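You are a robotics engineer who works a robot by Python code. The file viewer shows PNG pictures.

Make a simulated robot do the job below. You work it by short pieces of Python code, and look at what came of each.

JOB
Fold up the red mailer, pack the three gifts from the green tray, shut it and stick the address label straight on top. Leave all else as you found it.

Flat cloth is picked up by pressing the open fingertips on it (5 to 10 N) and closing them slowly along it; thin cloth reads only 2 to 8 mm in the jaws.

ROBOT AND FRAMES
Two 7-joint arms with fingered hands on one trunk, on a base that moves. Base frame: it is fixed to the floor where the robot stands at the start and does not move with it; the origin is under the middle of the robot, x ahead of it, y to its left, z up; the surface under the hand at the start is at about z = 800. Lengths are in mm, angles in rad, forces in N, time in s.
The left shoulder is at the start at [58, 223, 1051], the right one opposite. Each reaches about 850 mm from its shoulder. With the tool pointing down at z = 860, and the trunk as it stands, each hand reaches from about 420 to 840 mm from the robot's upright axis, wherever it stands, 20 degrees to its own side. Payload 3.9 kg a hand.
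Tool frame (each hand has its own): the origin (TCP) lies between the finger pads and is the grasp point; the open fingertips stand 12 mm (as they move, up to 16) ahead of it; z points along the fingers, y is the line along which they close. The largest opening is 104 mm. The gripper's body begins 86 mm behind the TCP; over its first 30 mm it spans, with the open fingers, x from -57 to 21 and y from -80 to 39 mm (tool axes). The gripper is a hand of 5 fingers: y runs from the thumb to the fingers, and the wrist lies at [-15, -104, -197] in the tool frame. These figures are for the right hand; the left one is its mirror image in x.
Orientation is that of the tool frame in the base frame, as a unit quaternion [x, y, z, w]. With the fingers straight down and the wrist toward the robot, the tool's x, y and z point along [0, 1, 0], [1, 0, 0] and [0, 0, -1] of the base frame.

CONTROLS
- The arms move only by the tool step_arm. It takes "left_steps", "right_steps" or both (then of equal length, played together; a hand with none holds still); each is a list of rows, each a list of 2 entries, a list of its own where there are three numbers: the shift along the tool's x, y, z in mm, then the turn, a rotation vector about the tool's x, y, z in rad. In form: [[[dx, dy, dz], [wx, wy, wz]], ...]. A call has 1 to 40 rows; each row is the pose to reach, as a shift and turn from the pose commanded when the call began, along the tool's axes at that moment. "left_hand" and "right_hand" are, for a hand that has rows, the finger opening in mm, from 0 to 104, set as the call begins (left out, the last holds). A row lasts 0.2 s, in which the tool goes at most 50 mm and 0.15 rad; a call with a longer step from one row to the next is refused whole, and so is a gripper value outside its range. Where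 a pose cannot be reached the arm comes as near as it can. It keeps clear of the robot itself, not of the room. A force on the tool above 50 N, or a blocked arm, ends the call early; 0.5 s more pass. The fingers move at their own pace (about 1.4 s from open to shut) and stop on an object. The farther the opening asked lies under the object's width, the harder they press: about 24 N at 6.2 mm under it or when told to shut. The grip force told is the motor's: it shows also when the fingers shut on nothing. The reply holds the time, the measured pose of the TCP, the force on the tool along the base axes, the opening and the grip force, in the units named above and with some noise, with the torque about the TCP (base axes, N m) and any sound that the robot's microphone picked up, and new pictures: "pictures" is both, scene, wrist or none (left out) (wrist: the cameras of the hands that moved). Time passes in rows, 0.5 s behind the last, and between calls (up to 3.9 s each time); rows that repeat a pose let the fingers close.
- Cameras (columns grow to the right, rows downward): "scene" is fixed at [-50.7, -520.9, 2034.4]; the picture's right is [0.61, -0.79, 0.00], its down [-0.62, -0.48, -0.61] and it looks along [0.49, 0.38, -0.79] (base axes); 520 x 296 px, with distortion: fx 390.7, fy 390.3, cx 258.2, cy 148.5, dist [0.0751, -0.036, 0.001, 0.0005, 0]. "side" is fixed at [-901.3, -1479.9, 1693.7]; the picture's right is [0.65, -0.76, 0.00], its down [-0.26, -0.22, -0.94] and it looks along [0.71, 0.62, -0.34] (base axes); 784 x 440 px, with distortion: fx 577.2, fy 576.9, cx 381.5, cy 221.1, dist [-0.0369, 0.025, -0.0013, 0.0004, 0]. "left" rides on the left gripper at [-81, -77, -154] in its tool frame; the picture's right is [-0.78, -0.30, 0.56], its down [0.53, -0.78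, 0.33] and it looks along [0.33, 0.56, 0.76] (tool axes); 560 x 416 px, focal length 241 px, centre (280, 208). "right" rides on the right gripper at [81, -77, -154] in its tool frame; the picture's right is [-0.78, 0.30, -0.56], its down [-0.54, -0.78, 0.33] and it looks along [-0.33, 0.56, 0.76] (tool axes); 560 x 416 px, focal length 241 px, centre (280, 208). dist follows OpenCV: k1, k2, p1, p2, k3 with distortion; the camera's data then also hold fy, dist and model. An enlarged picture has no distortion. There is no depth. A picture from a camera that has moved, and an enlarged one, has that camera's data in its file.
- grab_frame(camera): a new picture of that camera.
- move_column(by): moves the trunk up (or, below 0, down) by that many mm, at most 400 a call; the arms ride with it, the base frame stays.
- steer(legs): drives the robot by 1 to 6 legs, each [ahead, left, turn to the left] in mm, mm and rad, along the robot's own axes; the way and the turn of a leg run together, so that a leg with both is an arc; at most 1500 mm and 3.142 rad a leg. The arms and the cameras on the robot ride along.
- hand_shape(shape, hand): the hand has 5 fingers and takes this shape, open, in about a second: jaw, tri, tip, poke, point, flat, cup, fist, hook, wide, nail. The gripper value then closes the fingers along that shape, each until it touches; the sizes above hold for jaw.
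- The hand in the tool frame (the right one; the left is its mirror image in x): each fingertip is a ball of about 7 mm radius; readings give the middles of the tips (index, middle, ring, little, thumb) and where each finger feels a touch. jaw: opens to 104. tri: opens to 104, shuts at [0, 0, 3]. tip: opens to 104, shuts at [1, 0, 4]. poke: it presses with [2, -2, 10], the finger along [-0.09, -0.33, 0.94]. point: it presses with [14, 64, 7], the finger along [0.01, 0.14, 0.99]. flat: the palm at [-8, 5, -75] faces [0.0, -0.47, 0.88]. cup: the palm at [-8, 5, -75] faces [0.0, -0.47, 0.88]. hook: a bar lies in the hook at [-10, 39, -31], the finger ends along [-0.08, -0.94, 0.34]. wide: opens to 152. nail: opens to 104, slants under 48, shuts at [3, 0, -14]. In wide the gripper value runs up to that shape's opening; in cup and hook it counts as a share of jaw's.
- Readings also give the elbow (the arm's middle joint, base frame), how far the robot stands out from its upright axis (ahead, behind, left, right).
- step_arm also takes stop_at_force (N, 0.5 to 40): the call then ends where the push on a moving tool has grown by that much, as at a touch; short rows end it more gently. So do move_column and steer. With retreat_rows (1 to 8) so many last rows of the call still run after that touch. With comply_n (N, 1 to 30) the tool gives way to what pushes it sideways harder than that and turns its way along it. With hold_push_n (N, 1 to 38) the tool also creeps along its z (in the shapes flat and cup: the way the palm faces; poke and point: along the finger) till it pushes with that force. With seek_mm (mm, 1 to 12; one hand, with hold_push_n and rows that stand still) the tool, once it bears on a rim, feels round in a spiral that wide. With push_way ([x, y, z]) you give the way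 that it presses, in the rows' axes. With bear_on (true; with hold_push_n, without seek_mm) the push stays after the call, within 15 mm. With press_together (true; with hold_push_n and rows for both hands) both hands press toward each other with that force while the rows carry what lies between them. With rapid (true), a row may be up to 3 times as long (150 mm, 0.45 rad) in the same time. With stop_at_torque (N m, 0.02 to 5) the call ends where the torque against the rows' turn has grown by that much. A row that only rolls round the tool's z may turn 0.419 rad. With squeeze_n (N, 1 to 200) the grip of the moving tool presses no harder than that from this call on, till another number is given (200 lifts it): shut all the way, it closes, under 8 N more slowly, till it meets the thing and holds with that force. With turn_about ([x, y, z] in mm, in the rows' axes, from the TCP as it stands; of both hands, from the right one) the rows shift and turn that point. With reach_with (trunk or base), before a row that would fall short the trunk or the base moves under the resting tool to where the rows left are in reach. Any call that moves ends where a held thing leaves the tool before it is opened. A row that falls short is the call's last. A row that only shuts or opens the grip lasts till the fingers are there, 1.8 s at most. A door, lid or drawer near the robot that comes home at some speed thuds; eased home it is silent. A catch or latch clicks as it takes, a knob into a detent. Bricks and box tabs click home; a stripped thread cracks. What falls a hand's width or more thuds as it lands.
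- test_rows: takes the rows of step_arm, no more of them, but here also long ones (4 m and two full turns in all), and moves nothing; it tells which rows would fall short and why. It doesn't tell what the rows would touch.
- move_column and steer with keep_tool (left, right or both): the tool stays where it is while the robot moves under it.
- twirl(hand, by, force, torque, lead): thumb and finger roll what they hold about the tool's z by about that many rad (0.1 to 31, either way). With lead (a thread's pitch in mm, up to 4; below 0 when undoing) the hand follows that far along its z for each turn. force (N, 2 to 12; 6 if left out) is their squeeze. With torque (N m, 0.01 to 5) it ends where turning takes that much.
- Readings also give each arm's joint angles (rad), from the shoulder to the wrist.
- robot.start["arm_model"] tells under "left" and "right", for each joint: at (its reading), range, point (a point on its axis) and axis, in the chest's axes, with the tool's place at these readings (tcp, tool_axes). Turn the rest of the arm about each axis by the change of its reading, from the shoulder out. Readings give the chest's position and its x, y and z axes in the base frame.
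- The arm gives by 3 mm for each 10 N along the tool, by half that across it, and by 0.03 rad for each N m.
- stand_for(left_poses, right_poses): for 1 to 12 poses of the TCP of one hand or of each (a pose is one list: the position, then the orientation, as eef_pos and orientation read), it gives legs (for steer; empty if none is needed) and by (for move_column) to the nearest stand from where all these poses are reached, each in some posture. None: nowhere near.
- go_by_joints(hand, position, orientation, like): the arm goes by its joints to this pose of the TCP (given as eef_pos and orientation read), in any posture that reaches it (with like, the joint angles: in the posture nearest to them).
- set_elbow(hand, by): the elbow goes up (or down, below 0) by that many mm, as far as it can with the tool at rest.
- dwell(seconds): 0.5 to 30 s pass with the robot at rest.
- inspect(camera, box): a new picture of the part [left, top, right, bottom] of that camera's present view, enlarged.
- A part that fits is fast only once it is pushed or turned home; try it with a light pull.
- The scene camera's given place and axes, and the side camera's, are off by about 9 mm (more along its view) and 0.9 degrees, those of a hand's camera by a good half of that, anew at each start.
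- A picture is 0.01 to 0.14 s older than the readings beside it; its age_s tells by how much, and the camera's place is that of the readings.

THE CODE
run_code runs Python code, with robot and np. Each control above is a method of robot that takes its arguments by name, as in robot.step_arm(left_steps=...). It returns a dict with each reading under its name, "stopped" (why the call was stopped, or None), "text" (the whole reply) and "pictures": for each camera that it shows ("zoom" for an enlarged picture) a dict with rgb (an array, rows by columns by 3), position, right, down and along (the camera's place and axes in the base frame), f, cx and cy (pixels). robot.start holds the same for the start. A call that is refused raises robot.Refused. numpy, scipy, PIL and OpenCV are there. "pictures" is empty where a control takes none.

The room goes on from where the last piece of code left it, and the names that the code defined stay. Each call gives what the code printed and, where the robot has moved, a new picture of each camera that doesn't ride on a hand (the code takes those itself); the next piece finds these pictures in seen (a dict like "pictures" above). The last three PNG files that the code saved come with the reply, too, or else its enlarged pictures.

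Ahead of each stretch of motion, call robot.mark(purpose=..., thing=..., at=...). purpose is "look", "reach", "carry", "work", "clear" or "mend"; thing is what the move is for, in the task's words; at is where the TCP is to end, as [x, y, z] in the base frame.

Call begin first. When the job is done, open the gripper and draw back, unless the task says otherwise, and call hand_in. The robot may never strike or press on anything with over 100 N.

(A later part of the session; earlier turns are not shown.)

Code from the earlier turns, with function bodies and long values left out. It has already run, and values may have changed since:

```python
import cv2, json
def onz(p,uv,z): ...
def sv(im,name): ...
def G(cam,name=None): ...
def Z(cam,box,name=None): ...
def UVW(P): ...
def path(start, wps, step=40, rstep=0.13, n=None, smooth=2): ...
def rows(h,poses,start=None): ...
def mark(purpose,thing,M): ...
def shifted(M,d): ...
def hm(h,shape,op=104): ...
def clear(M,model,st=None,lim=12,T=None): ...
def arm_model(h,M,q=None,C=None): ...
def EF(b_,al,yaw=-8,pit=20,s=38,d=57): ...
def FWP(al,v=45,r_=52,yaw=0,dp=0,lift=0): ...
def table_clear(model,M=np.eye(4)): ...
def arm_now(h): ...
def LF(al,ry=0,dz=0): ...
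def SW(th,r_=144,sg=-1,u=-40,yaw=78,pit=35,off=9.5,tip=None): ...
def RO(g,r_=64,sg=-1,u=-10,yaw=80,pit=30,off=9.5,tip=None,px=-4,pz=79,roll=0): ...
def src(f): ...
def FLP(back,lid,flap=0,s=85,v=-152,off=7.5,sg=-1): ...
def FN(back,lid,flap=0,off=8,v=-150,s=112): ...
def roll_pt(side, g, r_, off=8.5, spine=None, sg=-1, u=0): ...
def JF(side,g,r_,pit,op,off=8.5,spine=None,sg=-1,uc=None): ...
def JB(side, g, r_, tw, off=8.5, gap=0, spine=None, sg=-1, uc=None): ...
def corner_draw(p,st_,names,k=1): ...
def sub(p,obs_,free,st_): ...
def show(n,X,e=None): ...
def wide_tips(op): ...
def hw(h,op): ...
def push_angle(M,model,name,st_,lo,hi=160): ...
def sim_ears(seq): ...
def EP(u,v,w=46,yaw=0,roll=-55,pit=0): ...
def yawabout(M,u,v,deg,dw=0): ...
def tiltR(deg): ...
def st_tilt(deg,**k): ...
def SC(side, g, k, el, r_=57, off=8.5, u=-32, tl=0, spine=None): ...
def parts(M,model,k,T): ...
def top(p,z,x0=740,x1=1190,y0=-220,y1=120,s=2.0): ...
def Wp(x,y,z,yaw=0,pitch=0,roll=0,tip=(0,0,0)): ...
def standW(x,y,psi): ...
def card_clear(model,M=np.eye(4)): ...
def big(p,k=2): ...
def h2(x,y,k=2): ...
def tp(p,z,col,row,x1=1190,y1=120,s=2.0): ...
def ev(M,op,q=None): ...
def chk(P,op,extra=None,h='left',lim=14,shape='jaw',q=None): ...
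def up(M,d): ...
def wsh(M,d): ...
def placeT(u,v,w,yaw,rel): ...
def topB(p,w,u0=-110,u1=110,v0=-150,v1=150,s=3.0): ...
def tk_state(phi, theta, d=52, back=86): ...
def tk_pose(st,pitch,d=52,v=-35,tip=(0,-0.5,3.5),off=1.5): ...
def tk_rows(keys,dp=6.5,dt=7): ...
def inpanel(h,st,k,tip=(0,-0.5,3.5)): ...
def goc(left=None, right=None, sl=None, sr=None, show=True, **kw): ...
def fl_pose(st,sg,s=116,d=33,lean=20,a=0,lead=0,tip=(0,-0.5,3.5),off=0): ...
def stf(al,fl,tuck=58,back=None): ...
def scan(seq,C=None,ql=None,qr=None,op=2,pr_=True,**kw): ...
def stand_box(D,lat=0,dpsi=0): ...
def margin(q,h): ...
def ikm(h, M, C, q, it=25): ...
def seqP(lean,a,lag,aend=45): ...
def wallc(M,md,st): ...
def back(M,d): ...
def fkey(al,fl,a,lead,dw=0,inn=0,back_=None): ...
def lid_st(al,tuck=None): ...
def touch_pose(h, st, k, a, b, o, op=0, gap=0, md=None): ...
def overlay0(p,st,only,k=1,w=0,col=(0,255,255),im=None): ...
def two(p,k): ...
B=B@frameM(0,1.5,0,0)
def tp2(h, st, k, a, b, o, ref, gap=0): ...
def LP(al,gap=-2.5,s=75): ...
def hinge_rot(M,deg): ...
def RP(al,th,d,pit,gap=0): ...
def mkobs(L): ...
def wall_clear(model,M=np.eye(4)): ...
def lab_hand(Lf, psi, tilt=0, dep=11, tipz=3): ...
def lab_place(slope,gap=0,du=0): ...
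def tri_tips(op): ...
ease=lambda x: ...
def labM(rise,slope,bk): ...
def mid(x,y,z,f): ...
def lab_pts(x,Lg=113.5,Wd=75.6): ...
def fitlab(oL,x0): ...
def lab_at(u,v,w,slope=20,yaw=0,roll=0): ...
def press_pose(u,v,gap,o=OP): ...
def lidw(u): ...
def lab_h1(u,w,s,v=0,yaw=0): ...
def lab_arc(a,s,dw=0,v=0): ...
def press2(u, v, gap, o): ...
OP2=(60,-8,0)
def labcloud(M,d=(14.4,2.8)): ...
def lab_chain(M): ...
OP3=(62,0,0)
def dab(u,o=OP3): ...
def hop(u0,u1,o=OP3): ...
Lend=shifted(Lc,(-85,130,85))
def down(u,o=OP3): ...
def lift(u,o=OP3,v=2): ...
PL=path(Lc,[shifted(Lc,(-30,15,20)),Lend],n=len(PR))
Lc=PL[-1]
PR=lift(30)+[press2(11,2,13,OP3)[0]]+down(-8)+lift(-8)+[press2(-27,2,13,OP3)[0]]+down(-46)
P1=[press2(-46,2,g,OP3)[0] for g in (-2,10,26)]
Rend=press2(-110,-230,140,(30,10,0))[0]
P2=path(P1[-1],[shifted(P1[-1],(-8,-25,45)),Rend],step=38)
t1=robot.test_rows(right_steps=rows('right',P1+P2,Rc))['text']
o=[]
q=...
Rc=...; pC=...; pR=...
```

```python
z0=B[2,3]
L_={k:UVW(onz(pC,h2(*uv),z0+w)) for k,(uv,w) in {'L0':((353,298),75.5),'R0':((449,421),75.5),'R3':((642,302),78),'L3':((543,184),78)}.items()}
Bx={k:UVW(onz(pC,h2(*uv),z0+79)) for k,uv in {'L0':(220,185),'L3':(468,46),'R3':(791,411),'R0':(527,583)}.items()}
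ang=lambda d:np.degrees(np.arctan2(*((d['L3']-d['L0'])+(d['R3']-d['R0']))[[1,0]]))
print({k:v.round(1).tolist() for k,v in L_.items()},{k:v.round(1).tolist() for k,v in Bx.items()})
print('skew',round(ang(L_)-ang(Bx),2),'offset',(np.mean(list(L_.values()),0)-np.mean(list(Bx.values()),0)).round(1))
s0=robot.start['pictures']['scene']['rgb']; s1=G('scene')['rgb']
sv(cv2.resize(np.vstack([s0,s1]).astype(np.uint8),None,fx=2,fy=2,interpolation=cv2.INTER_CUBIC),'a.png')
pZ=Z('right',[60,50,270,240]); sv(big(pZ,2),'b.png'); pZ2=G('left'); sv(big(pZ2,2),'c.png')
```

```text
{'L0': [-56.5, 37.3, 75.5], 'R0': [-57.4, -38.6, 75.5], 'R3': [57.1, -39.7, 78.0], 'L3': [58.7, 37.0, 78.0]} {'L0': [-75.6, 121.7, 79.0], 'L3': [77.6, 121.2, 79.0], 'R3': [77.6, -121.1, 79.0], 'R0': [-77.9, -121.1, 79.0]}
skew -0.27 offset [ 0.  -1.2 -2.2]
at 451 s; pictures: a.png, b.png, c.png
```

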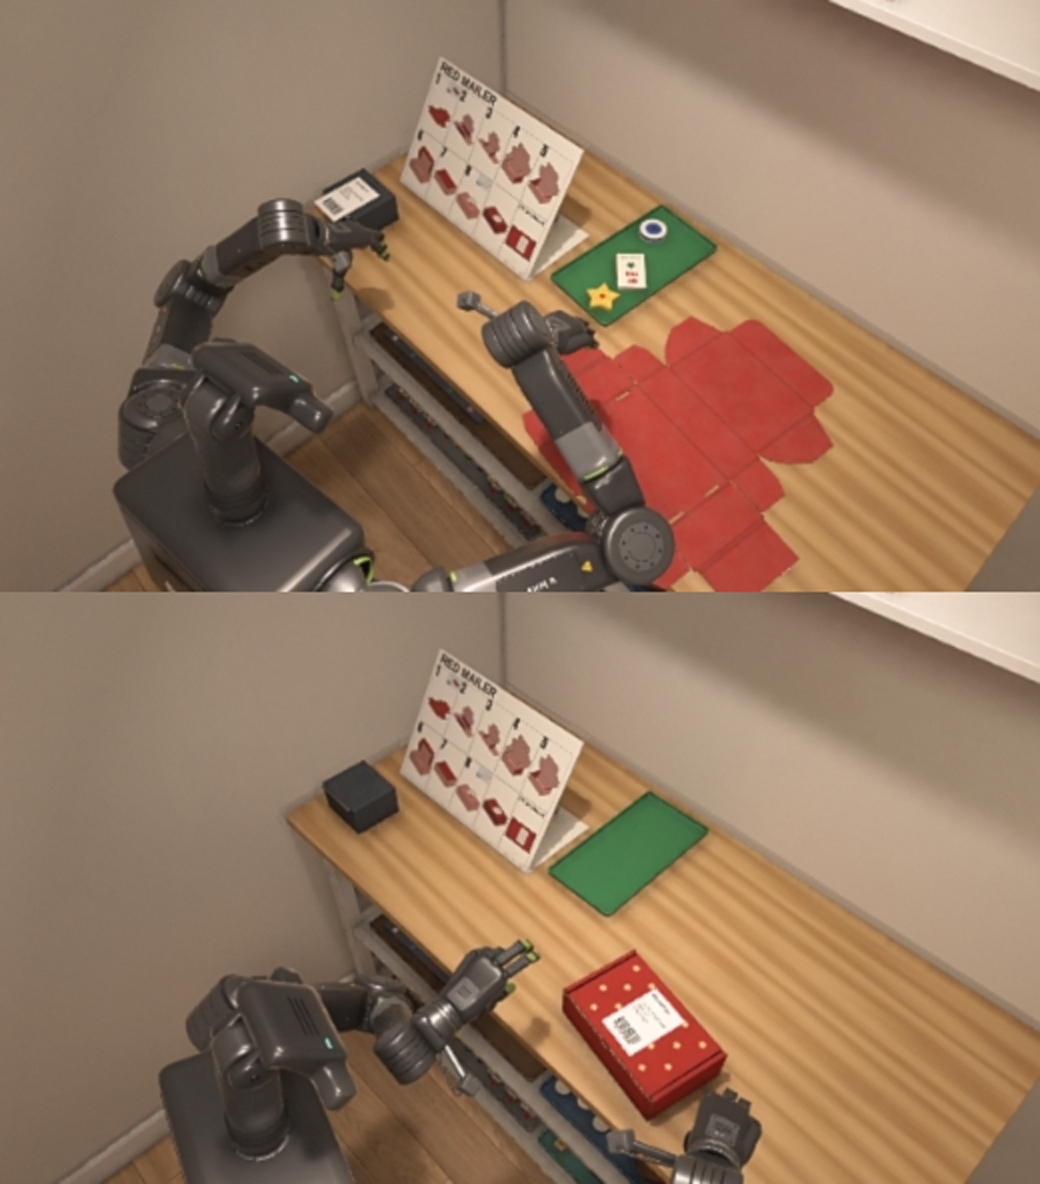

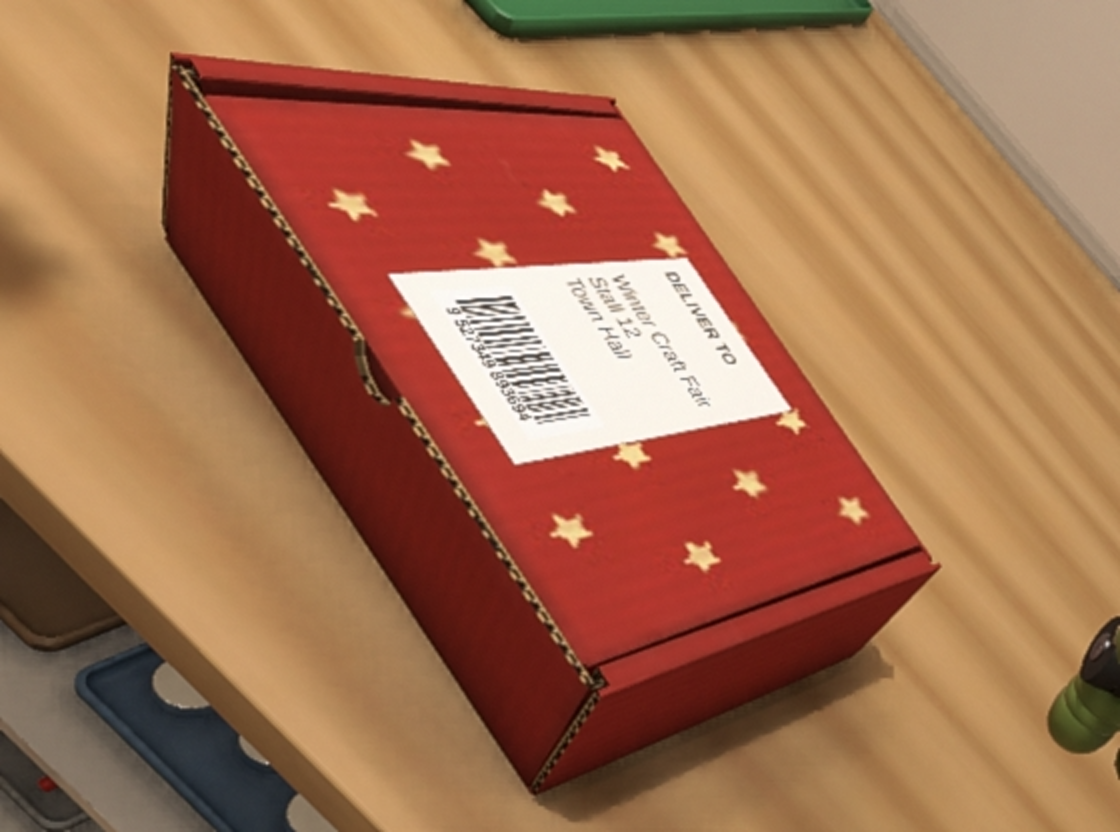

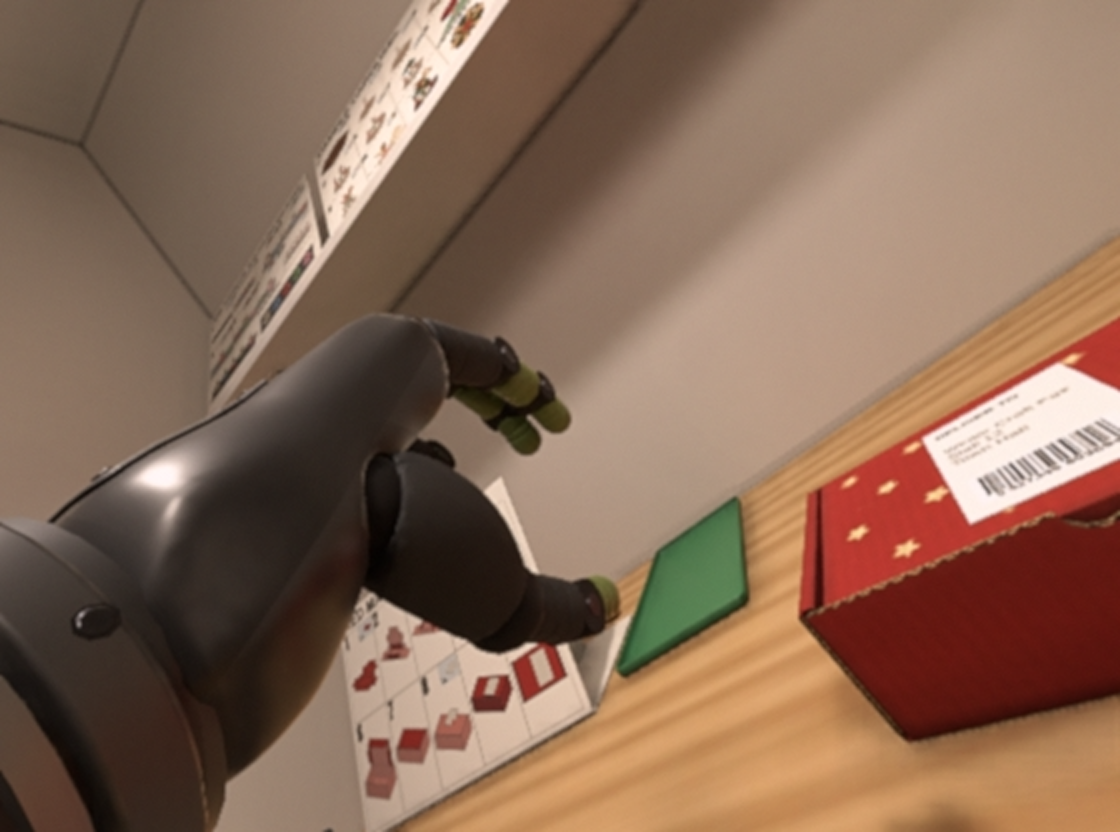

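Request:
hand_in()

```text
Handed in.
```

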